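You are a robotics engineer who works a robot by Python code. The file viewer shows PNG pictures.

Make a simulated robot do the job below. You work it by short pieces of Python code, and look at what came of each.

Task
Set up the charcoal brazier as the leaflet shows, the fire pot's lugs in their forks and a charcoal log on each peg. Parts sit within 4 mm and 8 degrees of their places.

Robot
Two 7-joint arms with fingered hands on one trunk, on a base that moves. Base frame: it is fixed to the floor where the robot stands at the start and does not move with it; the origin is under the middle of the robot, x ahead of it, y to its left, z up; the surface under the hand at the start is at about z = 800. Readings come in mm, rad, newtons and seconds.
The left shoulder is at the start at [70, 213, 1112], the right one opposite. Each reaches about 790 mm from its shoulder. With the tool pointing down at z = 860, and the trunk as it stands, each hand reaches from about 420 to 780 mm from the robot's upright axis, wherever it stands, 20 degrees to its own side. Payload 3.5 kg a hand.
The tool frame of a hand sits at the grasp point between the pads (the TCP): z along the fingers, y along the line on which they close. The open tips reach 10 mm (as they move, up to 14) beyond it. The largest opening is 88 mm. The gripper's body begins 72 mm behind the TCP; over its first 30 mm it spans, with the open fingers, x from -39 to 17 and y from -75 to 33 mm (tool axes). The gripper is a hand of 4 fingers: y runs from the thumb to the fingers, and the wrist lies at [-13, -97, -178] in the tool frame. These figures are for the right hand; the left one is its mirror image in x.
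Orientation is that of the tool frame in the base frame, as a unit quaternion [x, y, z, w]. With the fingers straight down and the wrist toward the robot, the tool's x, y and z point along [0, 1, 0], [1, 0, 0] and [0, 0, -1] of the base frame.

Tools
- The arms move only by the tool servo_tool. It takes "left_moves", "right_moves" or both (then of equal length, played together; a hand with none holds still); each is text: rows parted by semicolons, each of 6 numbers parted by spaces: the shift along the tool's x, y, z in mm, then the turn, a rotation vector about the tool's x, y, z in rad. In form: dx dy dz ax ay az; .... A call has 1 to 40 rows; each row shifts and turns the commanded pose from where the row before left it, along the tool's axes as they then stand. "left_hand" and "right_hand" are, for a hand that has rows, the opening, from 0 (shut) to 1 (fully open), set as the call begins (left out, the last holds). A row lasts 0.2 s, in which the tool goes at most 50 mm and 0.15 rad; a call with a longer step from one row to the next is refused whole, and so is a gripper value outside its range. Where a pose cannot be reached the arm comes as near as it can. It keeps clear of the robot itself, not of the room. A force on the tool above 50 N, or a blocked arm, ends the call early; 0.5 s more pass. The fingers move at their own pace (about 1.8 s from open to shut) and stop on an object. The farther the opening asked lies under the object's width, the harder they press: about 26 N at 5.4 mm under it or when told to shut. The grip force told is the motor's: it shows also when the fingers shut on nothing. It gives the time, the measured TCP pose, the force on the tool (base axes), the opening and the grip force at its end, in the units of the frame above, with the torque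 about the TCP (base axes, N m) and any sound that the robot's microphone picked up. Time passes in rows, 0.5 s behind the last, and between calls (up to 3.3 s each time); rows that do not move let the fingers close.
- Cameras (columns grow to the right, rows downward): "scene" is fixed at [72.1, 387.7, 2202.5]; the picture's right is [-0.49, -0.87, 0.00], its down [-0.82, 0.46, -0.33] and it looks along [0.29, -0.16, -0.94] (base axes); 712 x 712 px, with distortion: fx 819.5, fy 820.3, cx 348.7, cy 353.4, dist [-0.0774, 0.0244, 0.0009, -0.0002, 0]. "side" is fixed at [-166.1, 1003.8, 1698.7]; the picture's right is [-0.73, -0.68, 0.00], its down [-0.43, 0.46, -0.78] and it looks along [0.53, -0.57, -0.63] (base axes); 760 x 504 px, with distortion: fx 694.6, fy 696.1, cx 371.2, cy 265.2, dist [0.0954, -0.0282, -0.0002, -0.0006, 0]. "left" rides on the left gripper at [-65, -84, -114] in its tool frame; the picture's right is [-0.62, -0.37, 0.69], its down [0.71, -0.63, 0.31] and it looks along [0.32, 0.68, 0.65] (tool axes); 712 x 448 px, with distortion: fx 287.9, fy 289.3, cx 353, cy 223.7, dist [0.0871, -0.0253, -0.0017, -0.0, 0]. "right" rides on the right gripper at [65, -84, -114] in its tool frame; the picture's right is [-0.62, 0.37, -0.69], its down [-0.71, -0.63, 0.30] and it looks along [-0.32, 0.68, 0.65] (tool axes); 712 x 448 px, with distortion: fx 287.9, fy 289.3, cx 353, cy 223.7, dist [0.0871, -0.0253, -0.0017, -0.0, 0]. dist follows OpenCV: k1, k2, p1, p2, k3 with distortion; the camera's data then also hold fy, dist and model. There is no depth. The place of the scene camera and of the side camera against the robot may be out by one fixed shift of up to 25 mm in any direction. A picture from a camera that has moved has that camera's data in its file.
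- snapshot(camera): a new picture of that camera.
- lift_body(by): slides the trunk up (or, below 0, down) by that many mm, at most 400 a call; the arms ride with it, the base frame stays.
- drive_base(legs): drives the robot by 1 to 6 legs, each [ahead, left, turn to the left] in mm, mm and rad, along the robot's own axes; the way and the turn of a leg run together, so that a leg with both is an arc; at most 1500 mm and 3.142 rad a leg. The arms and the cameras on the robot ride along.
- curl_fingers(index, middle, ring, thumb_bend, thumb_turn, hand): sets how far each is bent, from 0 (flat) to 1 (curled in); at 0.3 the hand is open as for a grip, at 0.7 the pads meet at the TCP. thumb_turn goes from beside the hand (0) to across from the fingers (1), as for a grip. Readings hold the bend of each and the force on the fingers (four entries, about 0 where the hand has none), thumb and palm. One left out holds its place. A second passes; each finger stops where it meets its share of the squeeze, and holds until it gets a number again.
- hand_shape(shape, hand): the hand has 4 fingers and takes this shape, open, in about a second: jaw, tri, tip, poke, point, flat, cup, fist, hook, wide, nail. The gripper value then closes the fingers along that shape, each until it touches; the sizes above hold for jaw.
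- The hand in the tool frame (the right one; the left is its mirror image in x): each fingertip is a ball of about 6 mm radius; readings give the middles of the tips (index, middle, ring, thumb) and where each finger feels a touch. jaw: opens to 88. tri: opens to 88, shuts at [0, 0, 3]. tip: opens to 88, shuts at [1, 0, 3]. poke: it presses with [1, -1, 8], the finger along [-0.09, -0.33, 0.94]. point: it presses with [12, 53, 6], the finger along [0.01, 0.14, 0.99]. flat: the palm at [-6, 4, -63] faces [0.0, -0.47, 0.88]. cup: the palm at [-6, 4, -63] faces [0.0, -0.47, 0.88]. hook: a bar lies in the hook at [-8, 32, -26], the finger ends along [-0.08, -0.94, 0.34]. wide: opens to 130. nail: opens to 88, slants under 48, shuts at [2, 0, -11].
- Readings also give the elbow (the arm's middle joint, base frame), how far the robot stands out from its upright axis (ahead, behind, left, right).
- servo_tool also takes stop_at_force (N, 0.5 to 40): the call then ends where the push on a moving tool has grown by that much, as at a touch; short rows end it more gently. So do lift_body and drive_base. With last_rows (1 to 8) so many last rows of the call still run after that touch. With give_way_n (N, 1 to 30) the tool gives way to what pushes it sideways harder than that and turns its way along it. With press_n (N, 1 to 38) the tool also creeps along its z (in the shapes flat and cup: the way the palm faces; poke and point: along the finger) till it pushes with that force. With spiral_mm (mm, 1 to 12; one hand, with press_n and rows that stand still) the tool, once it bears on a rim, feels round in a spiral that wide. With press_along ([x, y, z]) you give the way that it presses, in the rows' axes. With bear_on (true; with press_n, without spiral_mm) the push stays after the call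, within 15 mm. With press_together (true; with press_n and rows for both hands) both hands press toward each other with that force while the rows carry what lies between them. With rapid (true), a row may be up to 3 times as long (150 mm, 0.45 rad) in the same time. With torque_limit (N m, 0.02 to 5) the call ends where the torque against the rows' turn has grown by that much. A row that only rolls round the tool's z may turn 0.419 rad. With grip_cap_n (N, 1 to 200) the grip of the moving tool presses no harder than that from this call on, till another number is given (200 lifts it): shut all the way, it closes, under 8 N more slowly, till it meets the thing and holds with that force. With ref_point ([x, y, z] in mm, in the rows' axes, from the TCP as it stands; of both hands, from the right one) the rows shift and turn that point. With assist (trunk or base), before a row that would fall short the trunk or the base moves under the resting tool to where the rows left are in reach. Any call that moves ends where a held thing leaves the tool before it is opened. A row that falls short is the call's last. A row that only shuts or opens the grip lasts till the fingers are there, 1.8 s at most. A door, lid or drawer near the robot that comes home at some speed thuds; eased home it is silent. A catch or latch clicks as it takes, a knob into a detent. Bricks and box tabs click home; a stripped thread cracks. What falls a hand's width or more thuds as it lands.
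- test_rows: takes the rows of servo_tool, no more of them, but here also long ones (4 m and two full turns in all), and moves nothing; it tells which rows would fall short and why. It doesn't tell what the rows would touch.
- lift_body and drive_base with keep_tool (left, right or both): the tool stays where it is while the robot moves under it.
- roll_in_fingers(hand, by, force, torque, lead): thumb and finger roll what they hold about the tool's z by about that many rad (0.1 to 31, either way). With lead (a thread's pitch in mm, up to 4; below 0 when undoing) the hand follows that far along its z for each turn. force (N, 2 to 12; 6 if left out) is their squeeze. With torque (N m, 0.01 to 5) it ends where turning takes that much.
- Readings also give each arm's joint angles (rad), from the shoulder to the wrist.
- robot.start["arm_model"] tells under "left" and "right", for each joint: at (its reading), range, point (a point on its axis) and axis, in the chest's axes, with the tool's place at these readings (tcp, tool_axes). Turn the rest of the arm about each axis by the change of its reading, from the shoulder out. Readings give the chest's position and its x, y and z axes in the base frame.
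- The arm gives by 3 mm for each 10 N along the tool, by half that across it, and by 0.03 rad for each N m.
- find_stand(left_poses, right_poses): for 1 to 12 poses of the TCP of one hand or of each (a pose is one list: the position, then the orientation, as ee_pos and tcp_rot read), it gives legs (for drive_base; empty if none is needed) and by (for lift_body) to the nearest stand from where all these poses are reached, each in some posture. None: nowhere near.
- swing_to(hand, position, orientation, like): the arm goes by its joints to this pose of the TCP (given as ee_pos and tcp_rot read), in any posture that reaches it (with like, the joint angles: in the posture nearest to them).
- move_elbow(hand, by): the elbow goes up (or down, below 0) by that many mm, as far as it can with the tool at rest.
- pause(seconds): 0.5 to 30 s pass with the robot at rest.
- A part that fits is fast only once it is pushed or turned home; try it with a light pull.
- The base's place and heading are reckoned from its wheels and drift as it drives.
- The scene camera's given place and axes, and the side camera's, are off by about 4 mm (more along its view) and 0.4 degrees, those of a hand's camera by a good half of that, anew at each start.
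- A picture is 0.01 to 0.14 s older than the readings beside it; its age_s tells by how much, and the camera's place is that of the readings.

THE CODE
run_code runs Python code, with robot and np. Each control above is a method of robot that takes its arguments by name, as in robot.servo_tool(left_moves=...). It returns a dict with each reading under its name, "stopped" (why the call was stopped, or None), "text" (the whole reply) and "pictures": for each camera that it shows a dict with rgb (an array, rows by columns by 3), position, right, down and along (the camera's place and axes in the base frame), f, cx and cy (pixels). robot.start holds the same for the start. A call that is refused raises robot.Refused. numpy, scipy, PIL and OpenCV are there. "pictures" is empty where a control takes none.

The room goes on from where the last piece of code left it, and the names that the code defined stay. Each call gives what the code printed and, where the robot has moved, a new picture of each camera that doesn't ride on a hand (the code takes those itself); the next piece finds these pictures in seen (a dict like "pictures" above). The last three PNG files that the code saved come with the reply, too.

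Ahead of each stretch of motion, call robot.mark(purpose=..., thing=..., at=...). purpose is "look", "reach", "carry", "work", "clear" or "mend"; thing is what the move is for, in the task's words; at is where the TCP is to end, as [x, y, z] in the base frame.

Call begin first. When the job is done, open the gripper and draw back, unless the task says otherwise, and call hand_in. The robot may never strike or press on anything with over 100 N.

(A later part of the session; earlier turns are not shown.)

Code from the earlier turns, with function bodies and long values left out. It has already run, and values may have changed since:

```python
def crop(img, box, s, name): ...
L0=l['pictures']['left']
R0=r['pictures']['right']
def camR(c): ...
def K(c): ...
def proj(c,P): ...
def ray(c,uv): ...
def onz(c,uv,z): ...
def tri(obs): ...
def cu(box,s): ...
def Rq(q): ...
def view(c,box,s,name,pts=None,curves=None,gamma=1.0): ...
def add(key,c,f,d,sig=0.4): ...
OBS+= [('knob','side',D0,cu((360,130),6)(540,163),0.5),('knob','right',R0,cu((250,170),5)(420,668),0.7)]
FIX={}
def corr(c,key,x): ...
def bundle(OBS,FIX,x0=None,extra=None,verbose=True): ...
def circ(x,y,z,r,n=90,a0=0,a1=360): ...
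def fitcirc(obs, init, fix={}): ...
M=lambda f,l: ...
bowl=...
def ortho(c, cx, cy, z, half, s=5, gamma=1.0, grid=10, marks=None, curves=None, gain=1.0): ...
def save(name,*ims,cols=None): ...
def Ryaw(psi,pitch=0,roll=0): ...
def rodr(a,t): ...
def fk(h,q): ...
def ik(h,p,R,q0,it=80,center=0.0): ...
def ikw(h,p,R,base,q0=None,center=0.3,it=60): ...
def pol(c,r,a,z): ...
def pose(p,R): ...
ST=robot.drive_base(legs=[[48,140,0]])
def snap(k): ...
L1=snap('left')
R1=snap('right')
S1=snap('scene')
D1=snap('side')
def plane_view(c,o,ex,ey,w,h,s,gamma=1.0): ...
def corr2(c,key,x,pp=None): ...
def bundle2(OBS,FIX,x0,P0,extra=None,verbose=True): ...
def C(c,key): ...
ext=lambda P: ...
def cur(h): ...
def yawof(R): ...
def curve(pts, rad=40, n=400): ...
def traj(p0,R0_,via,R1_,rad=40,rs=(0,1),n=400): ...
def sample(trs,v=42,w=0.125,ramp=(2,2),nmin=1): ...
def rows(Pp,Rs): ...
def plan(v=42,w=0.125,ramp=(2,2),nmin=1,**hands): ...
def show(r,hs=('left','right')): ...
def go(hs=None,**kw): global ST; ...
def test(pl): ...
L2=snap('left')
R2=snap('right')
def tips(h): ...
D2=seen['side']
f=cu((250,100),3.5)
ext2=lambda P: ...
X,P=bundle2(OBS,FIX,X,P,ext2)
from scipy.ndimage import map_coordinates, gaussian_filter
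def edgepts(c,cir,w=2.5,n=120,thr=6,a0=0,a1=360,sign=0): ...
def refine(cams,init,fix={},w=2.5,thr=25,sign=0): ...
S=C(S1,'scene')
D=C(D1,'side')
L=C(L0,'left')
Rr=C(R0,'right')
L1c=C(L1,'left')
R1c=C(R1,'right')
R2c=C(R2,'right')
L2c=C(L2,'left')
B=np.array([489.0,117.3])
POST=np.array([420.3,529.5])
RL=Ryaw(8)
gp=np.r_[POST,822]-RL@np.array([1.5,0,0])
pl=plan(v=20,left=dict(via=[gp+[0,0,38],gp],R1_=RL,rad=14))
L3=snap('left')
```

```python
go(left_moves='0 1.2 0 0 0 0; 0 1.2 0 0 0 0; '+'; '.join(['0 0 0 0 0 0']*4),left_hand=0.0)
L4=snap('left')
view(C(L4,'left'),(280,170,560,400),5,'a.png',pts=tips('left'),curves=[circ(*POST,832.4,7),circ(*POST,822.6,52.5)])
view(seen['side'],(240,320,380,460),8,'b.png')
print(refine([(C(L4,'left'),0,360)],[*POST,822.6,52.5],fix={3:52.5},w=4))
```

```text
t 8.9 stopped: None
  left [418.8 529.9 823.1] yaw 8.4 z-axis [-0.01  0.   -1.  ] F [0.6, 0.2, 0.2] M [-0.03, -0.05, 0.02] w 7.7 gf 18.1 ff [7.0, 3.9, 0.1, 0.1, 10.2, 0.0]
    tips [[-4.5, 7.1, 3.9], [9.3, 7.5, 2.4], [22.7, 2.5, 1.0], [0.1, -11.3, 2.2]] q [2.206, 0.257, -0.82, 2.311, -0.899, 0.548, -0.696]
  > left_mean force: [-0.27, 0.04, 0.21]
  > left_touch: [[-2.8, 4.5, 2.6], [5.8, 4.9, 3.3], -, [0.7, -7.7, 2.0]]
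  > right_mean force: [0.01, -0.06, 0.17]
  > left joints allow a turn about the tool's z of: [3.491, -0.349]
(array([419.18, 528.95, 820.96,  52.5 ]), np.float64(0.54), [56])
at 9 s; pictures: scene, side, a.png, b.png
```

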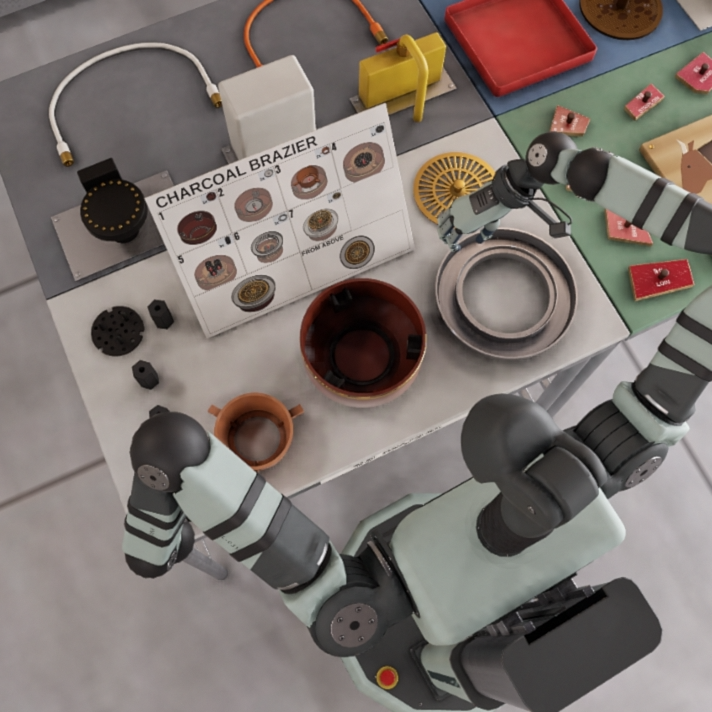

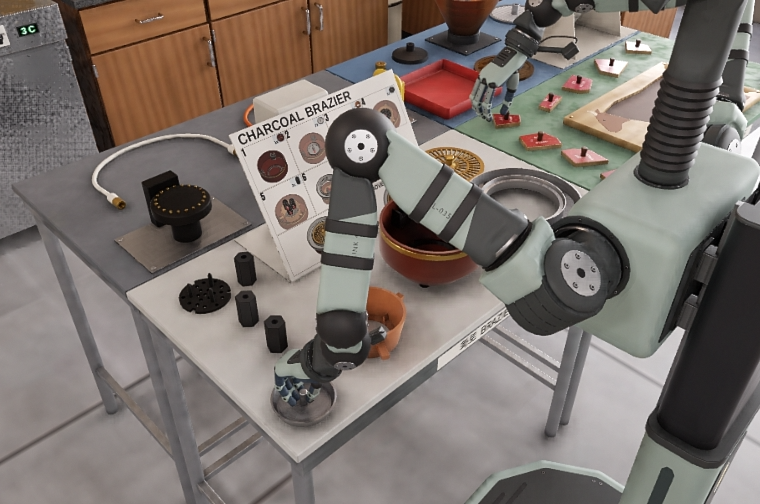

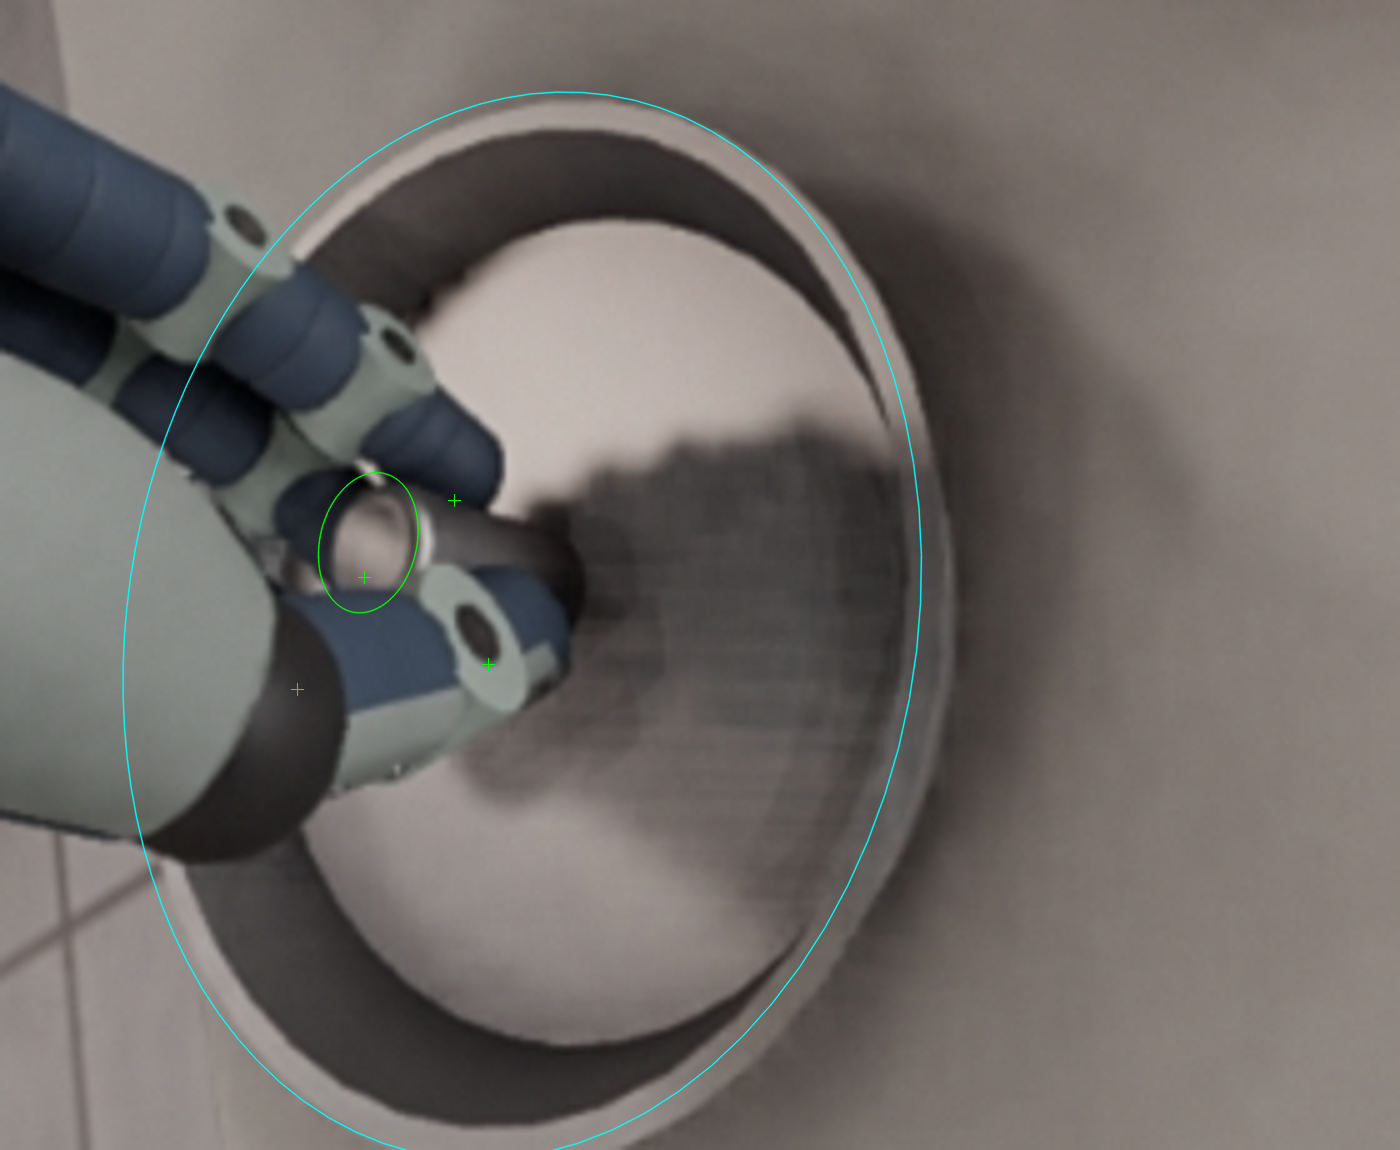

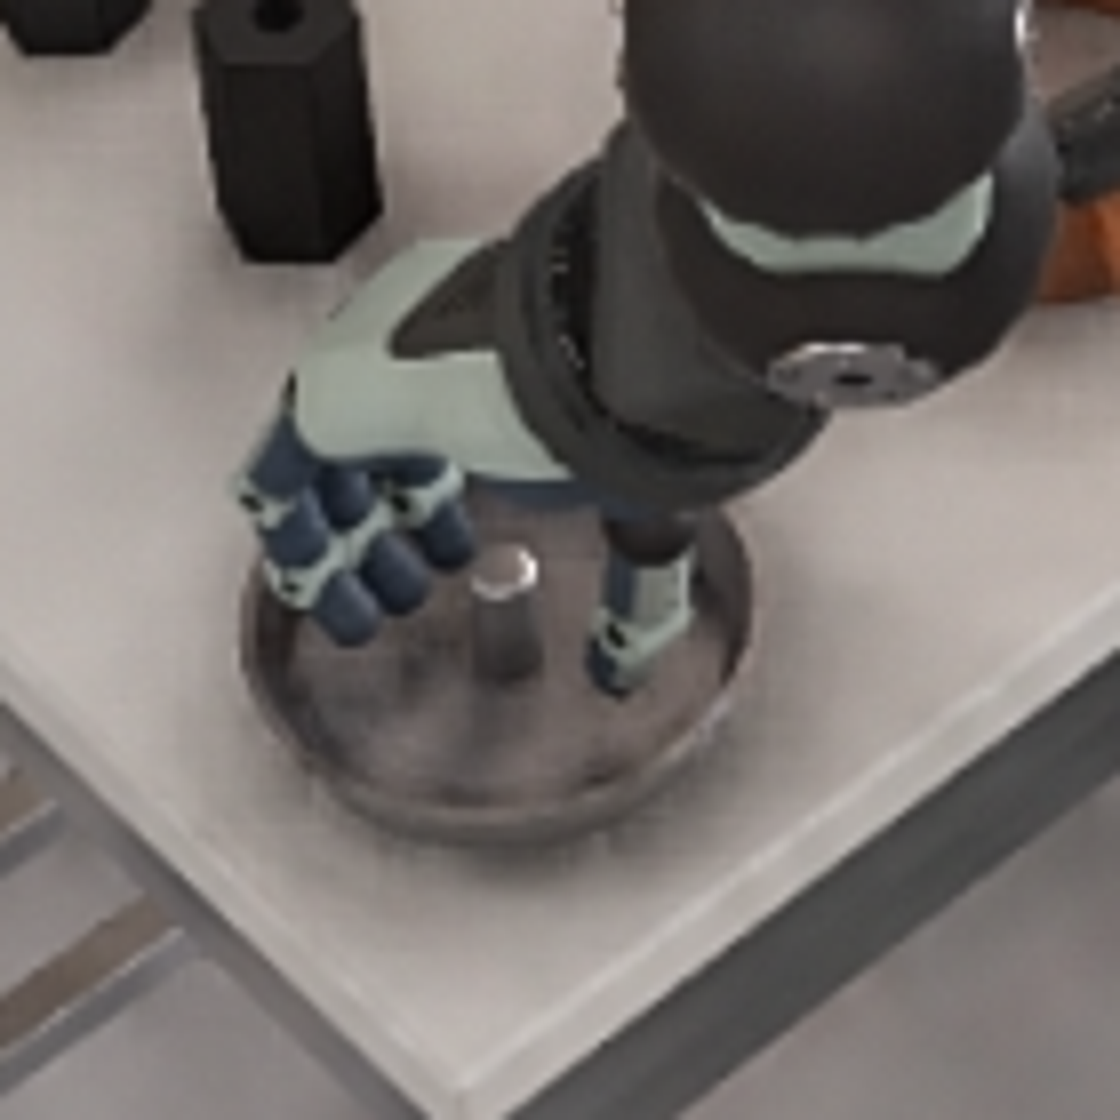

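```python
p0,R0_=cur('left'); RB=Ryaw(-40)
off=np.array([1.0,-0.3,0])
tp=np.r_[B,843]-RB@off
pl=plan(left=dict(via=[p0+[0,0,110],[tp[0]-15,tp[1]+170,985],[tp[0],tp[1],985],tp+[0,0,30]],R1_=RB,rad=[70,60,45],rs=(0.05,0.8)),ramp=(3,3),v=40)
test(pl)
robot.mark(purpose='carry',thing='ash pan',at=list(tp))
go(**pl); print(tp)
L5=snap('left'); R5=snap('right')
p,R=cur('left'); pc=p+R@off
view(C(L5,'left'),(250,100,650,448),3.5,'a.png',curves=[circ(*B,822.8,47.5),circ(pc[0],pc[1],pc[2]-1,52.5)],gamma=0.6)
view(C(R5,'right'),(150,30,400,280),5,'b.png',curves=[circ(*B,822.8,47.5),circ(pc[0],pc[1],pc[2]-1,52.5)],gamma=0.7)
```

```text
19 rows: every row is in reach
left fingertips at the last pose, as now bent (base frame): [[493.0, 107.0, 869.0], [503.0, 118.0, 869.0], [507.0, 131.0, 871.0], [482.0, 123.0, 870.0]]
t 10.8 stopped: stopped in row 8 (left hand): the held thing left the tool; the commanded pose is now the measured one
  left [438.9 452.2 948.5] yaw -4.8 z-axis [ 0.    0.01 -1.  ] F [0.5, 0.4, 0.8] M [-0.04, 0.0, 0.01] w 0.0 gf 22.1 ff [0.0, 0.0, 0.0, 0.0, 0.0, 0.0]
    tips [[-6.2, 0.5, 2.2], [10.5, 3.1, 4.5], [22.7, 2.0, 0.1], [1.1, 4.2, -1.3]] q [2.602, -0.161, -0.892, 2.461, -0.92, 0.162, -0.607]
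  > left joints allow a turn about the tool's z of: [3.142, -0.175]
  > stopped in row 8 (left hand): the held thing left the tool; the commanded pose is now the measured one
[488.59 116.34 843.  ]
at 11 s; pictures: scene, side, a.png, b.png
```

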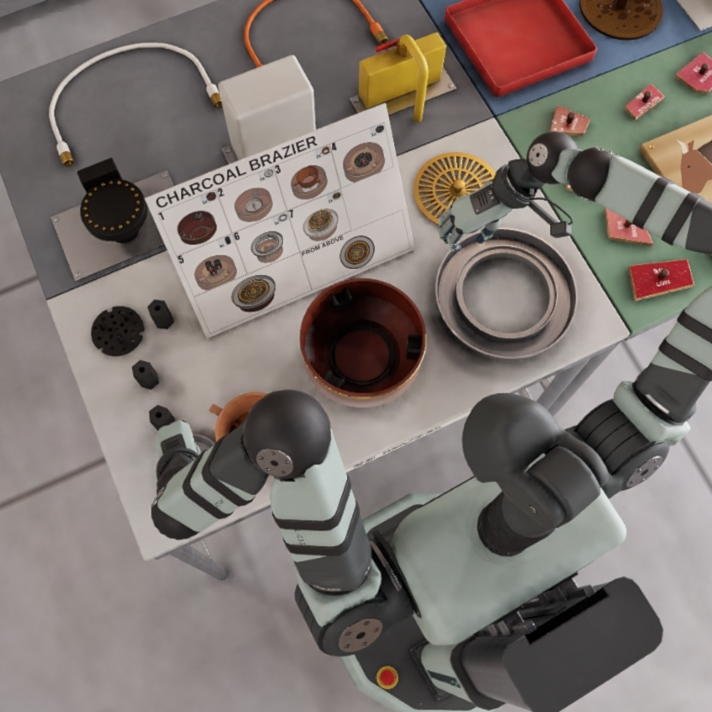

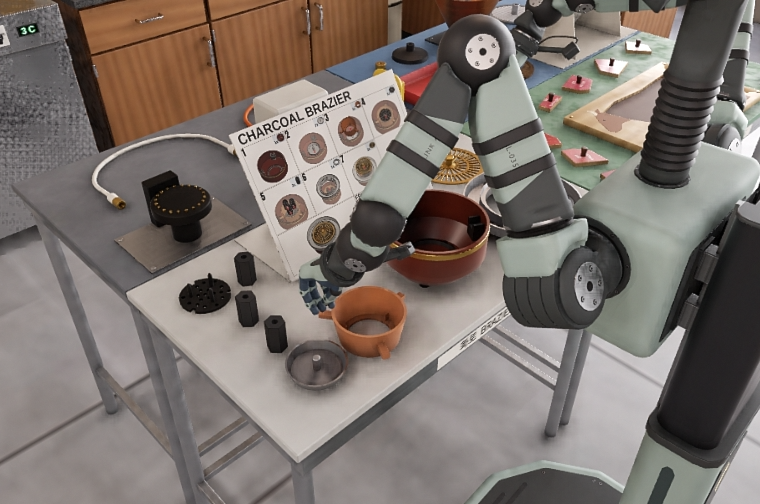

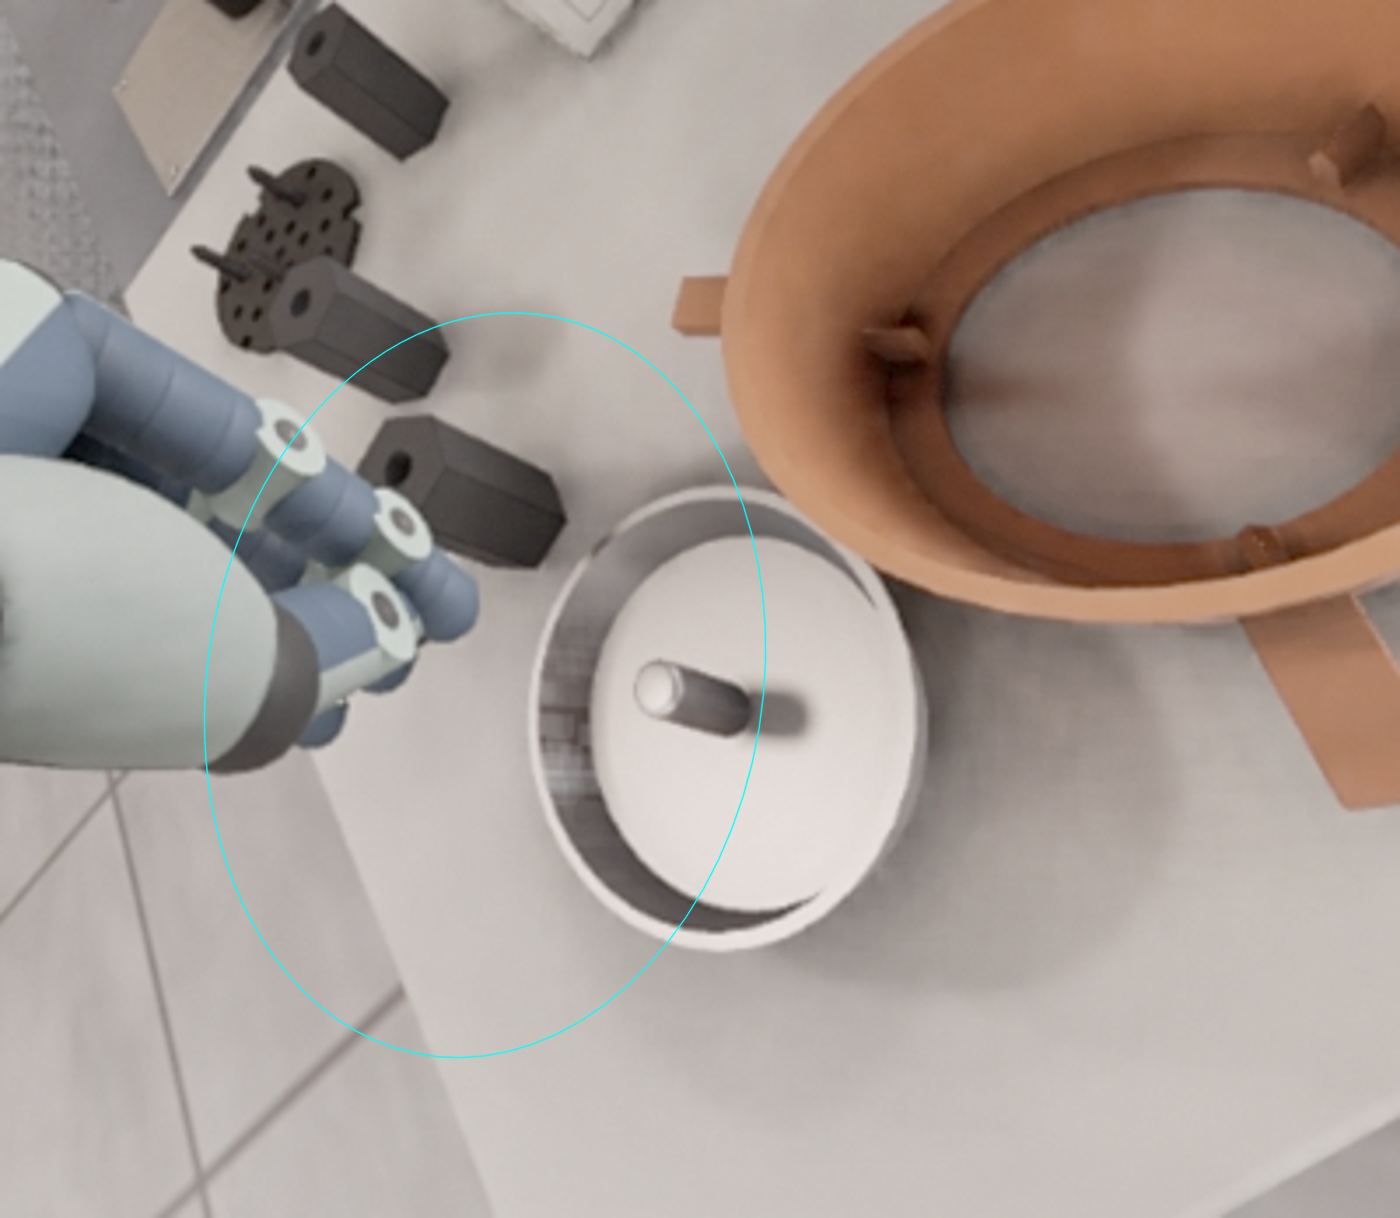

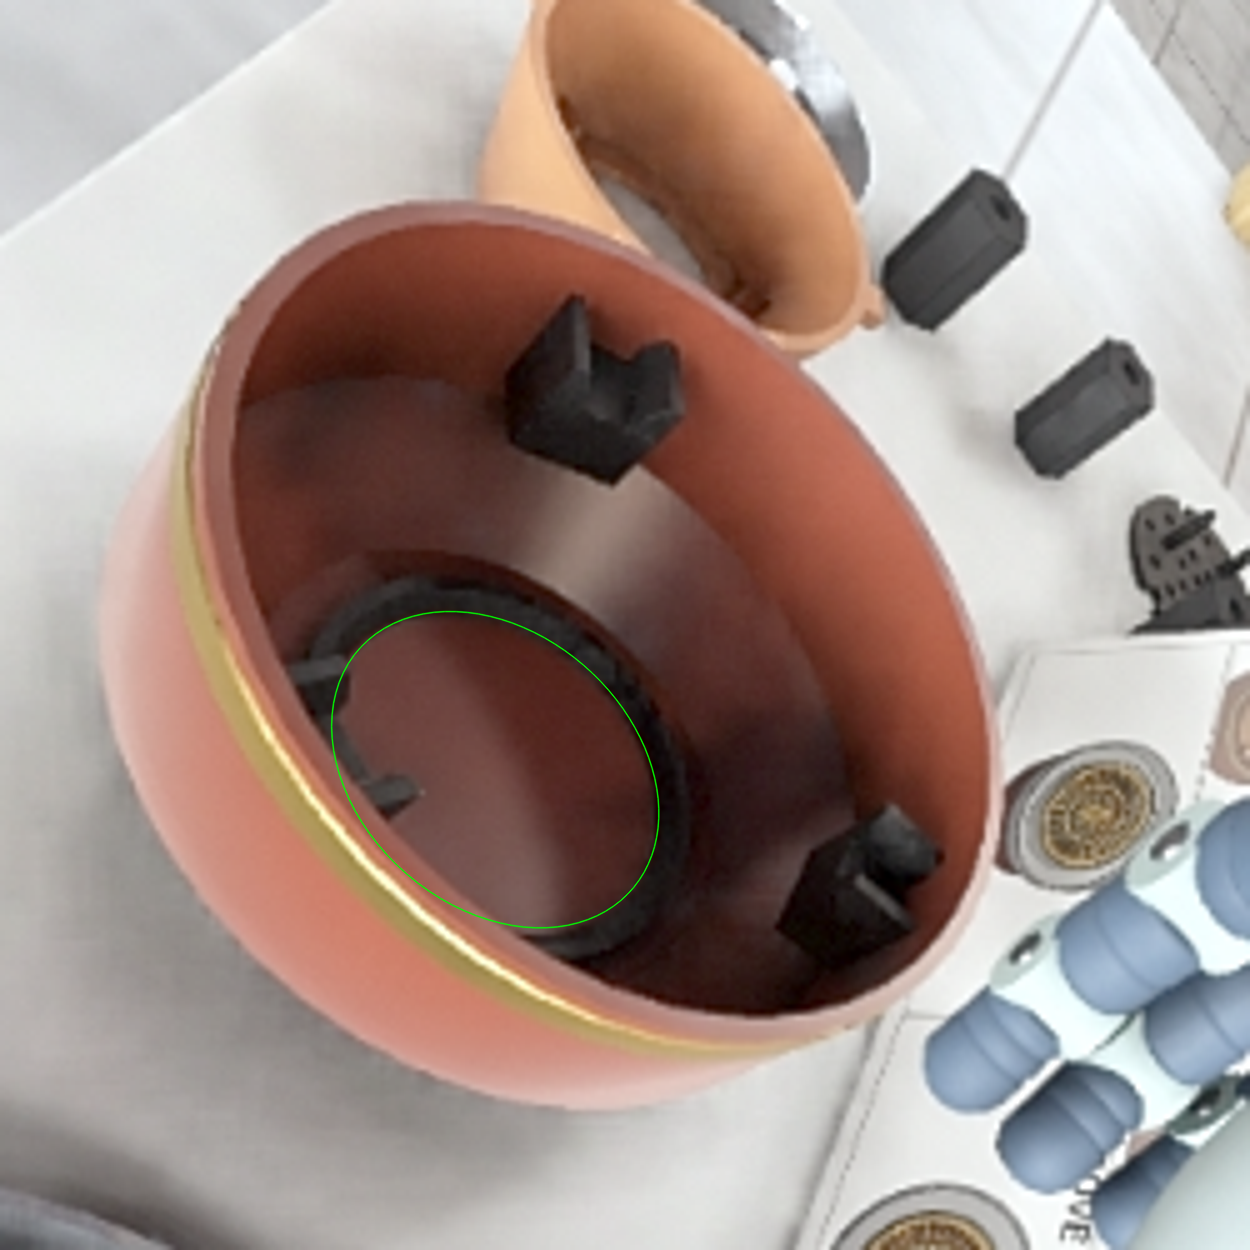

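```python
print(ST['text'])
L5c=C(L5,'left'); f=cu((250,100),3.5); D5=seen['side']
print('post',onz(L5c,f(657,688),832.4))
c0=onz(L5c,f(657,688),832.4)[0]
print('pan',refine([(L5c,30,230),(C(D5,'side'),-90,60)],[c0[0],c0[1],822.6,52.5],fix={3:52.5}))
print('pot',refine([(L5c,0,200),(C(D5,'side'),-70,20),(C(R5,'right'),40,170)],[447.3,346.7,861.8,66]))
print(onz(L5c,[f(316,44),f(300,300),f(397,466)],862.9))
save('a.png',ortho(L5c,447.3,346.7,851,100,4,0.8),ortho(L,447.3,346.7,851,100,4,0.8))
view(D5,(240,270,420,420),7,'b.png')
```

```text
clock: 10.8
left_ee_pos: [438.9, 452.2, 948.5]
left_tcp_rot: [0.736, 0.677, 0.003, -0.003]
left_ft_force: [0.5, 0.4, 0.8]
left_moment: [-0.04, 0.0, 0.01]
left_grip_width: 0.0
left_finger_force: 22.1
left_shape: jaw
left_bend: [0.71, 0.7, 0.71, 0.71, 1.0]
left_finger forces: [0.0, 0.0, 0.0, 0.0, 0.0, 0.0]
left_fingertips: [[-6.2, 0.5, 2.2], [10.5, 3.1, 4.5], [22.7, 2.0, 0.1], [1.1, 4.2, -1.3]]
left_joint angles: [2.602, -0.161, -0.892, 2.461, -0.92, 0.162, -0.607]
left_elbow: [285.4, 330.4, 1356.3]
right_ee_pos: [498.0, -67.4, 1064.0]
right_tcp_rot: [0.131, 0.991, -0.001, 0.002]
right_ft_force: [0.4, -0.5, -0.5]
right_moment: [-0.03, 0.0, -0.02]
right_grip_width: 25.0
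right_finger_force: 0.1
right_shape: jaw
right_bend: [0.59, 0.58, 0.58, 0.59, 1.0]
right_finger forces: [0.0, 0.0, 0.0, 0.0, 0.0, 0.0]
right_fingertips: [[5.2, 18.6, 2.6], [-8.9, 19.0, 1.7], [-23.0, 19.6, 0.0], [-0.3, -20.3, 2.6]]
right_joint angles: [2.813, 0.759, 0.386, 1.861, 0.339, -0.876, -1.508]
right_elbow: [217.1, -265.8, 1311.4]
left joints allow a turn about the tool's z of: [3.142, -0.175]
trunk travel left (down, up): [-675.0, 165.0]
robot x, y, heading: [50.9, 139.9, 0.001]
stands out: [493.0, 265.0, 392.0, 483.0]
chest position: [50.8, 142.9, 1112.1]
chest axes: [[1.0, 0.0011, -0.0025], [-0.0011, 1.0, -0.0017], [0.0025, 0.0017, 1.0]]
stopped in row 8 (left hand): the held thing left the tool; the commanded pose is now the measured one
post [[462.67 466.   832.4 ]]
pan (array([463.48, 466.21, 817.28,  52.5 ]), np.float64(0.83), [73, 59])
pot (array([448.33, 344.7 , 860.79,  66.36]), np.float64(0.53), [67, 119, 103])
[[725.28 396.02 862.9 ]
 [636.5  465.81 862.9 ]
 [549.13 473.68 862.9 ]]
at 11 s; pictures: a.png, b.png
```

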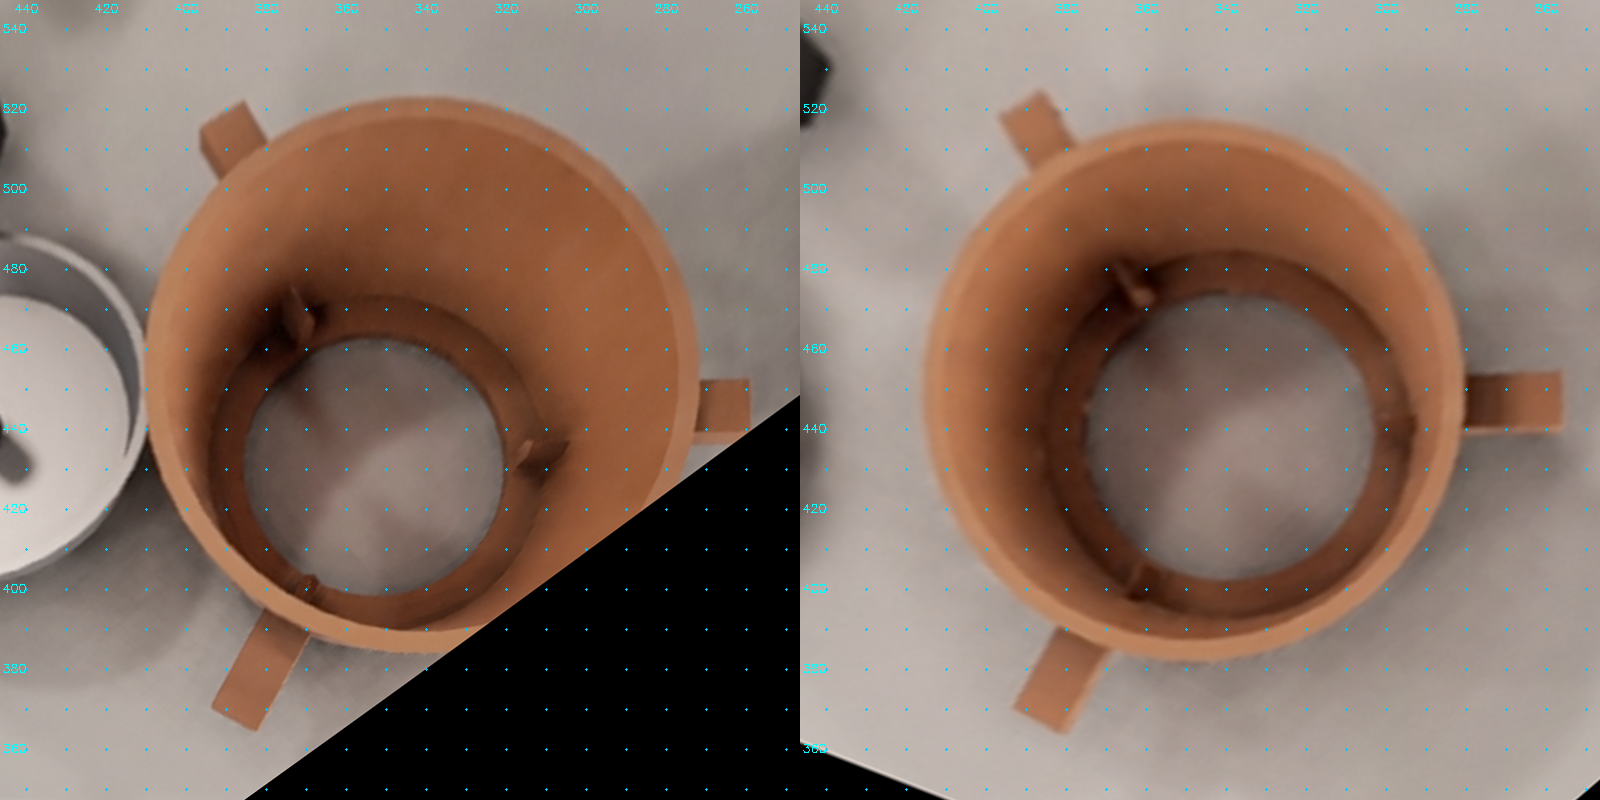

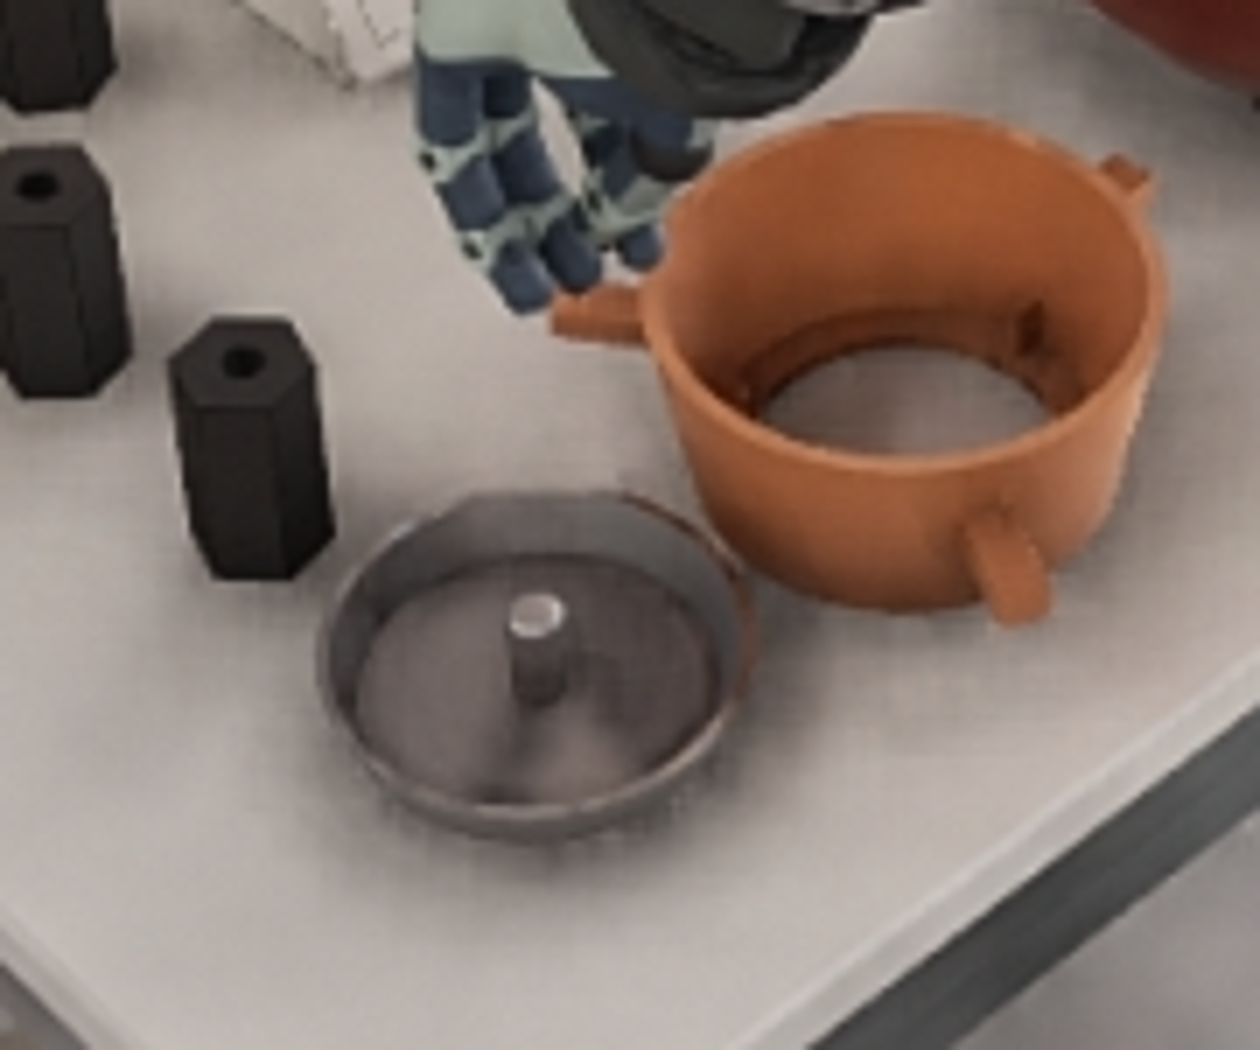

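```python
pt,_=tri([(L5c,f(657,688)),(C(D5,'side'),cu((240,270),7)(537,615))]); print(pt,_)
POST=np.array([462.0,466.3])
RL=Ryaw(-10)
gp=np.r_[POST,818]-RL@np.array([1.5,0,0])
pl=plan(v=22,left=dict(via=[gp+[0,0,70],gp+[0,0,22]],R1_=RL,rad=40))
robot.mark(purpose='mend',thing='ash pan',at=list(gp))
go(**pl,left_hand=0.4); print(gp)
L6=snap('left'); L6c=C(L6,'left')
print('pan',refine([(L6c,-90,60),(L6c,150,200)],[*POST,822.6,52.5],fix={3:52.5},w=4))
view(L6c,(280,170,560,400),5,'a.png',pts=tips('left'),curves=[circ(*POST,832.4,7),circ(*POST,822.6,52.5)])
```

```text
[459.8  465.15 831.59] [array([3.32, 2.01]), array([-1.38, -1.14])]
t 13.5 stopped: None
  left [461.1 463.3 840.6] yaw -9.7 z-axis [-0.  0. -1.] F [0.4, -0.2, -0.8] M [0.03, 0.05, -0.03] w 34.6 gf 0.1 ff [0.0, 0.0, 0.0, 0.0, 0.1, 0.0]
    tips [[-5.6, 23.4, 3.5], [9.2, 23.8, 2.9], [22.8, 23.8, 0.2], [-0.3, -24.3, 2.9]] q [2.238, 0.093, -0.73, 2.265, -0.935, 0.417, -0.771]
  > left joints allow a turn about the tool's z of: [3.316, -0.524]
[461.74 464.82 818.  ]
pan (array([460.98, 466.48, 823.36,  52.5 ]), np.float64(0.89), [25, 44])
at 14 s; pictures: scene, side, a.png
```

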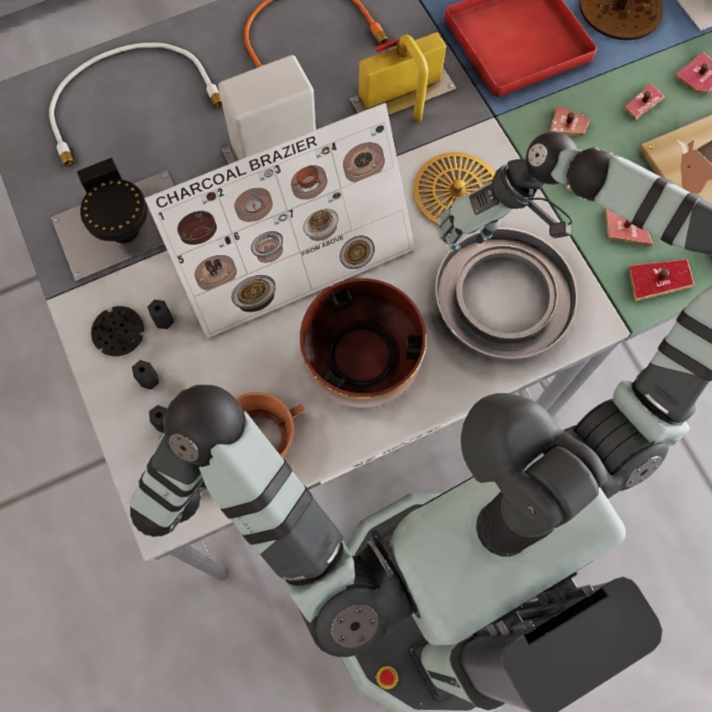

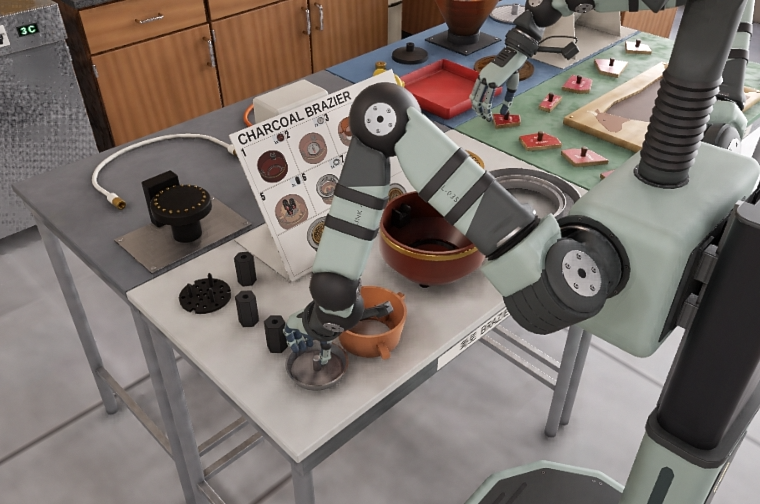

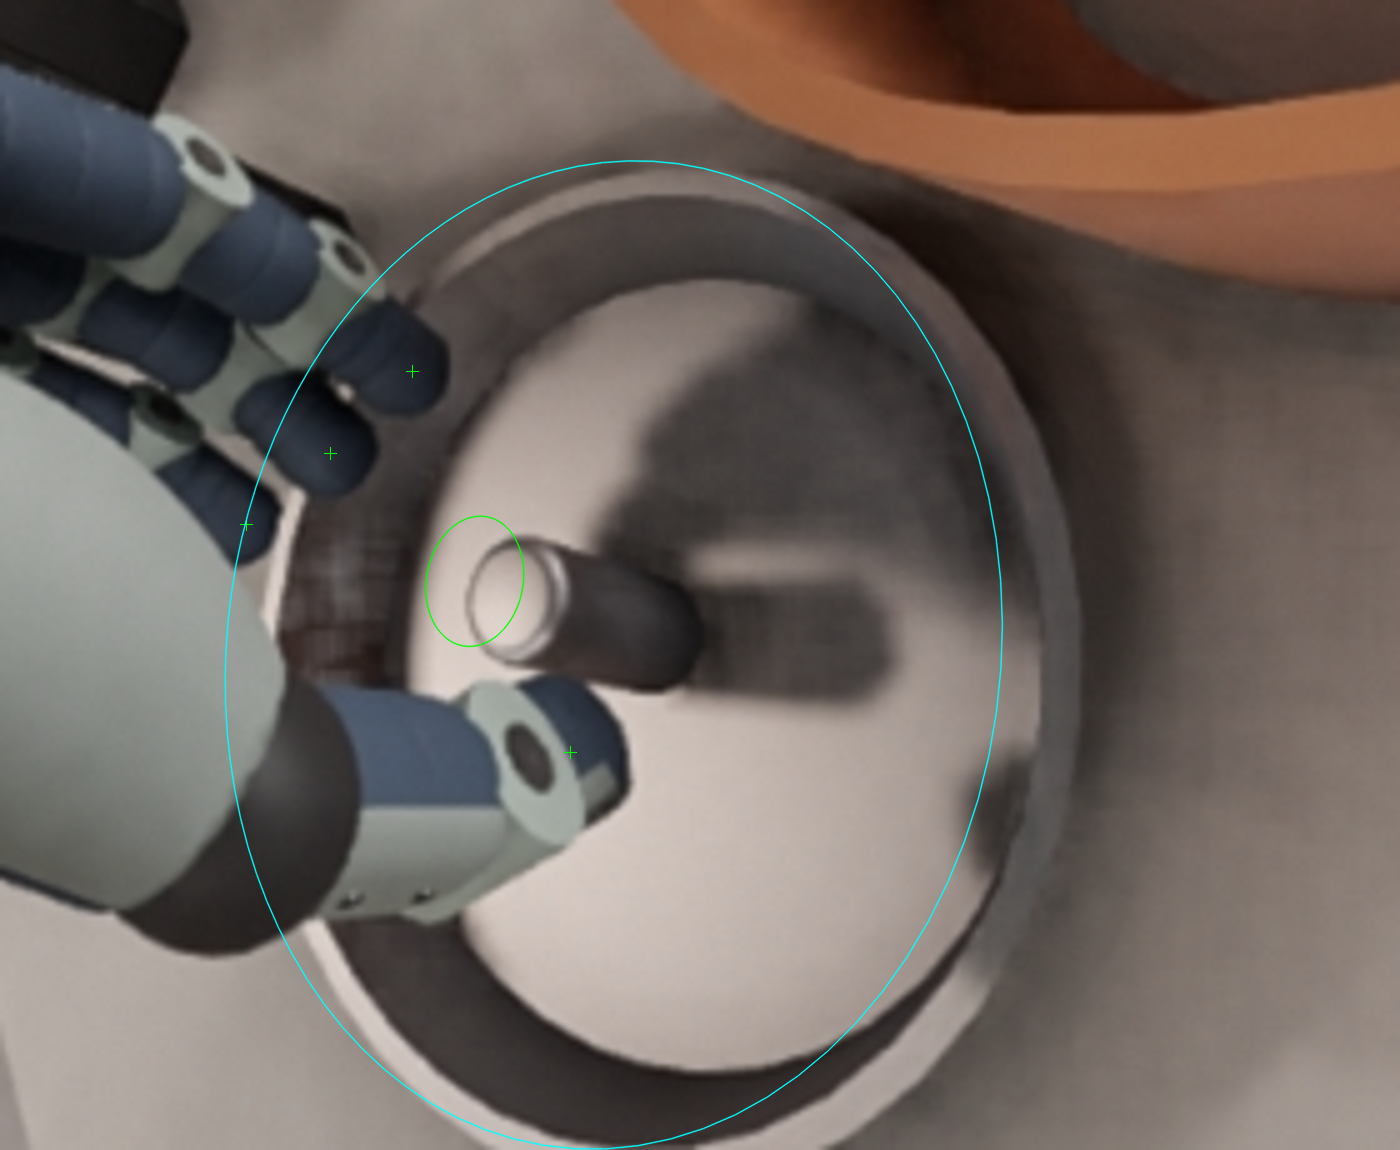

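```python
f=cu((280,170),5)
print(onz(L6c,f(513,598),832.4))
c0=onz(L6c,f(513,598),832.4)[0]
print(fitcirc([(L6c,M(f,[(690,166),(520,220),(440,275),(850,225),(1000,400),(1050,570),(1055,700),(990,980),(900,1095),(265,620),(305,930),(400,1075)]))],[c0[0],c0[1],822.6,52.5],fix={3:52.5}))
D6=seen['side']; D6c=C(D6,'side')
view(D6c,(270,300,390,400),10,'a.png',curves=[circ(c0[0],c0[1],822.6,52.5),circ(c0[0],c0[1],832.4,7),circ(447.3,346.7,861.8,66)],pts=tips('left'))
view(L6c,(280,170,560,400),5,'b.png',curves=[circ(c0[0],c0[1],822.6,52.5),circ(c0[0],c0[1],832.4,7),circ(c0[0],c0[1],805,7),circ(447.3,346.7,861.8,66)])
```

```text
[[456.43 463.98 832.4 ]]
(array([457.21, 465.58, 819.57,  52.5 ]), np.float64(1.44676060419922))
at 14 s; pictures: a.png, b.png
```

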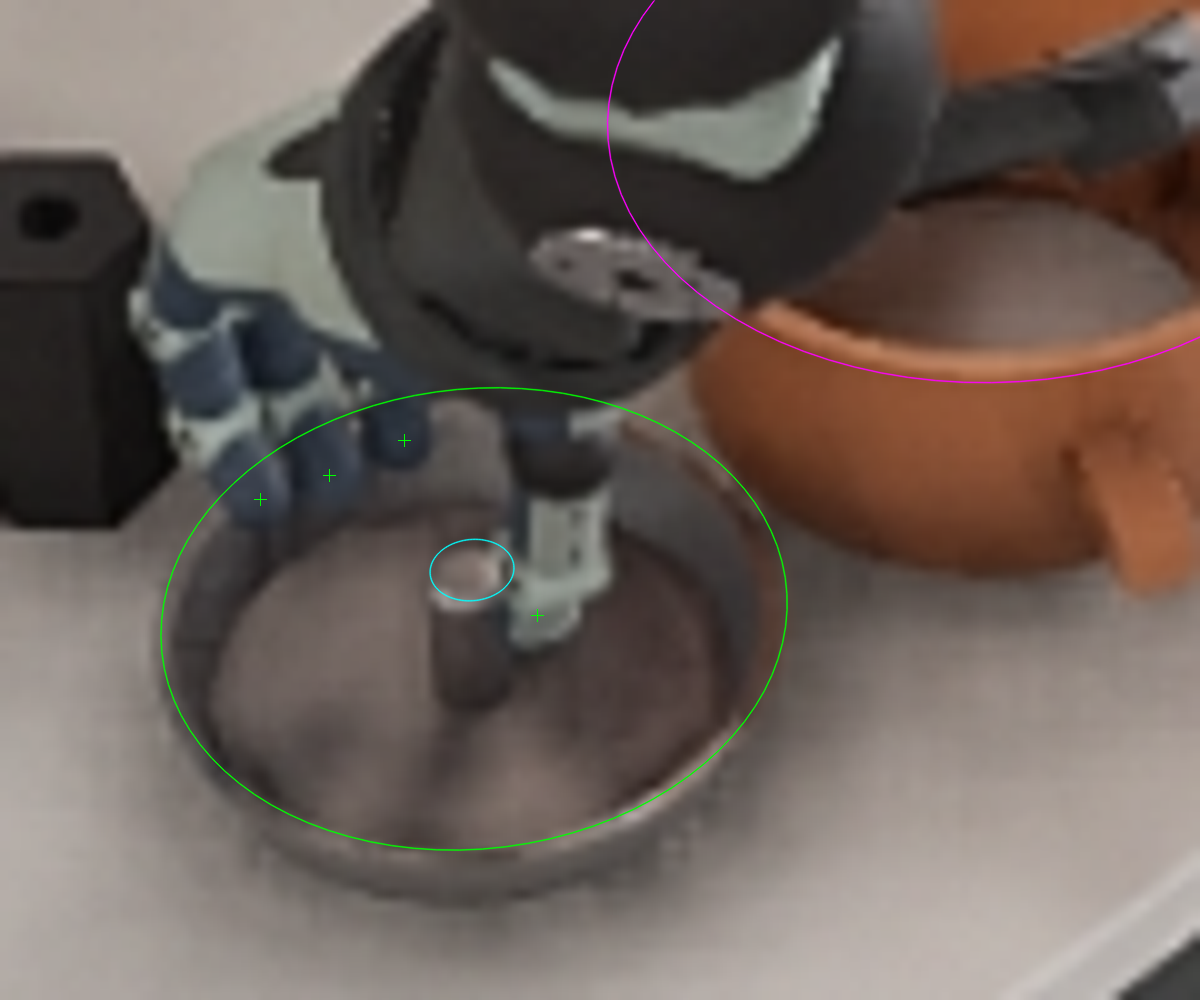

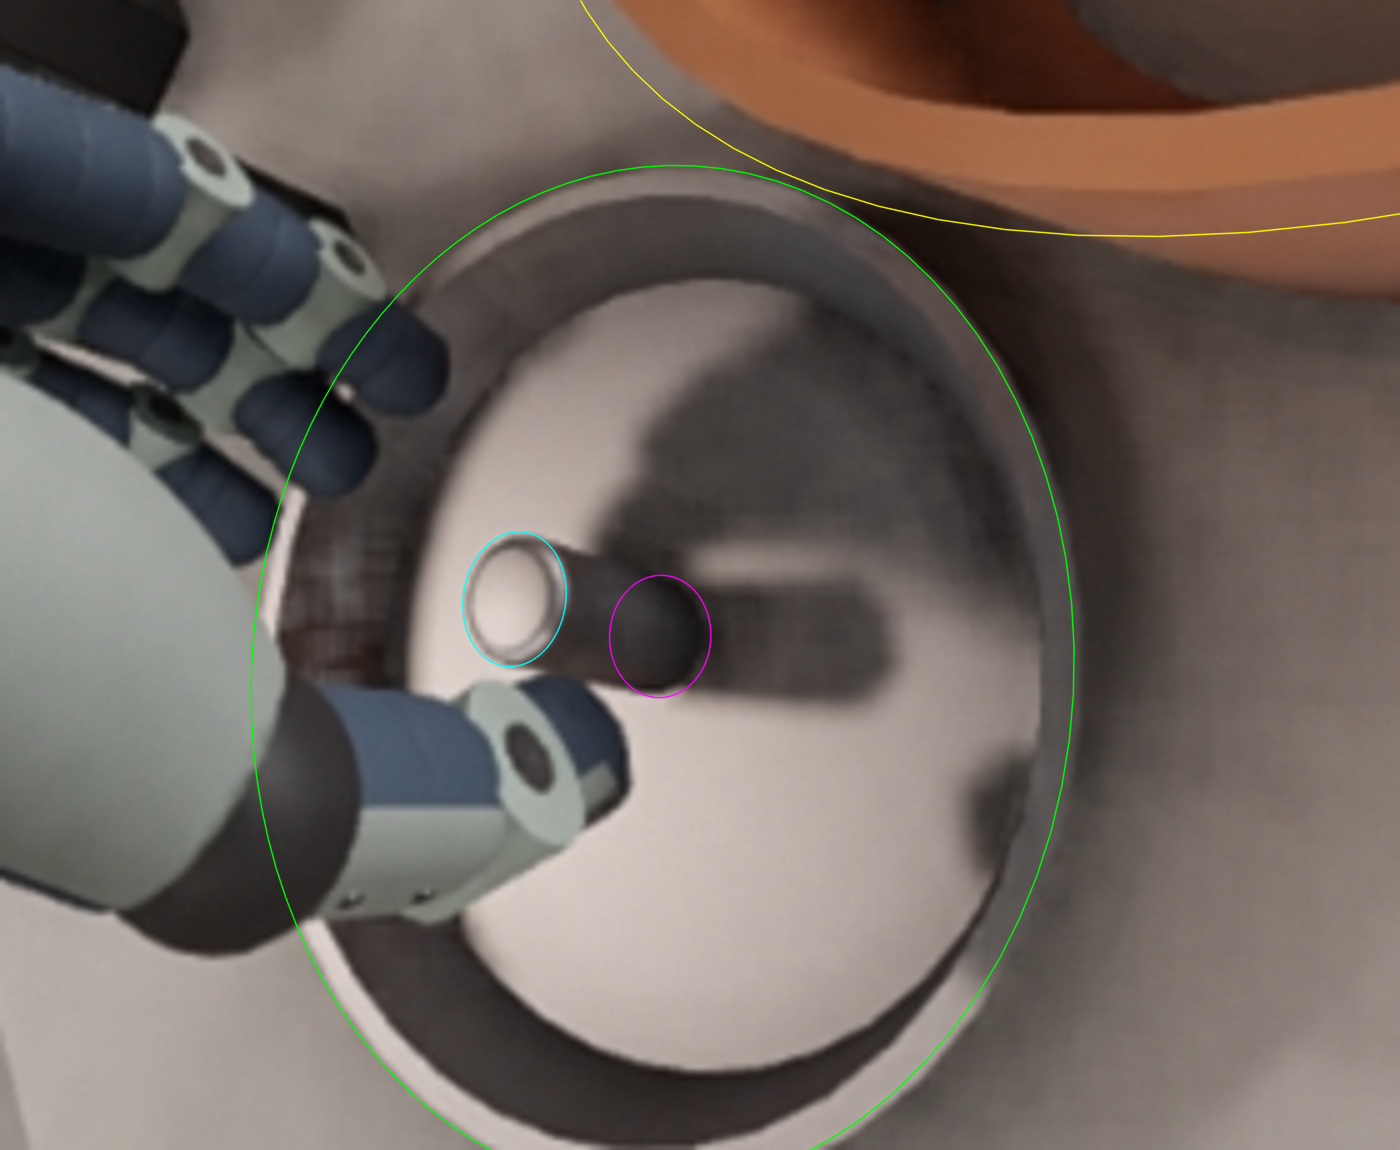

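```python
POST=np.array([456.8,464.8]); RL=cur('left')[1]; RL=Ryaw(yawof(RL))
gp=np.r_[POST,818]-RL@np.array([1.5,-0.5,0])
pl=plan(v=10,left=dict(via=[gp+[0,0,8],gp],R1_=RL,rad=6))
robot.mark(purpose='mend',thing='ash pan',at=list(gp))
go(**pl); print(gp)
Z='0 0 0 0 0 0'
go(left_moves='; '.join([Z]*7),left_hand=0.0,grip_cap_n=15)
L7=snap('left'); L7c=C(L7,'left')
view(L7c,(280,170,560,400),5,'a.png',pts=tips('left'),curves=[circ(*POST,832.4,7),circ(*POST,822.6,52.5)])
```

```text
t 14.8 stopped: None
  left [457.7 463.6 817.5] yaw -9.7 z-axis [-0.  0. -1.] F [1.0, 0.0, -0.5] M [0.02, 0.02, 0.03] w 34.6 gf 0.0 ff [0.0, 0.0, 0.0, 0.0, 0.0, 0.0]
    tips [[-5.6, 23.4, 3.5], [9.2, 23.8, 2.9], [22.8, 23.8, 0.2], [-0.3, -24.3, 2.9]] q [2.168, 0.133, -0.695, 2.243, -0.937, 0.473, -0.803]
  > left joints allow a turn about the tool's z of: [3.316, -0.698]
[457.04 463.24 818.  ]
t 17.1 stopped: None
  left [457.6 463.5 817.8] yaw -9.7 z-axis [-0.  0. -1.] F [-0.1, -0.2, 0.5] M [-0.03, -0.04, 0.01] w 3.5 gf 10.7 ff [8.6, 3.4, 0.1, 0.0, 10.1, 0.1]
    tips [[-3.7, 6.9, 4.1], [8.7, 8.2, 3.4], [23.5, 0.5, 1.1], [0.0, -11.0, 3.7]] q [2.168, 0.134, -0.695, 2.244, -0.937, 0.473, -0.803]
  > left_mean force: [-0.06, -0.05, 0.31]
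  > left_touch: [[-1.9, 4.3, 3.7], [6.8, 4.3, 2.8], -, [1.5, -7.8, 2.3]]
  > right_mean force: [0.04, -0.03, -0.11]
  > left joints allow a turn about the tool's z of: [3.316, -0.698]
at 17 s; pictures: scene, side, a.png
```

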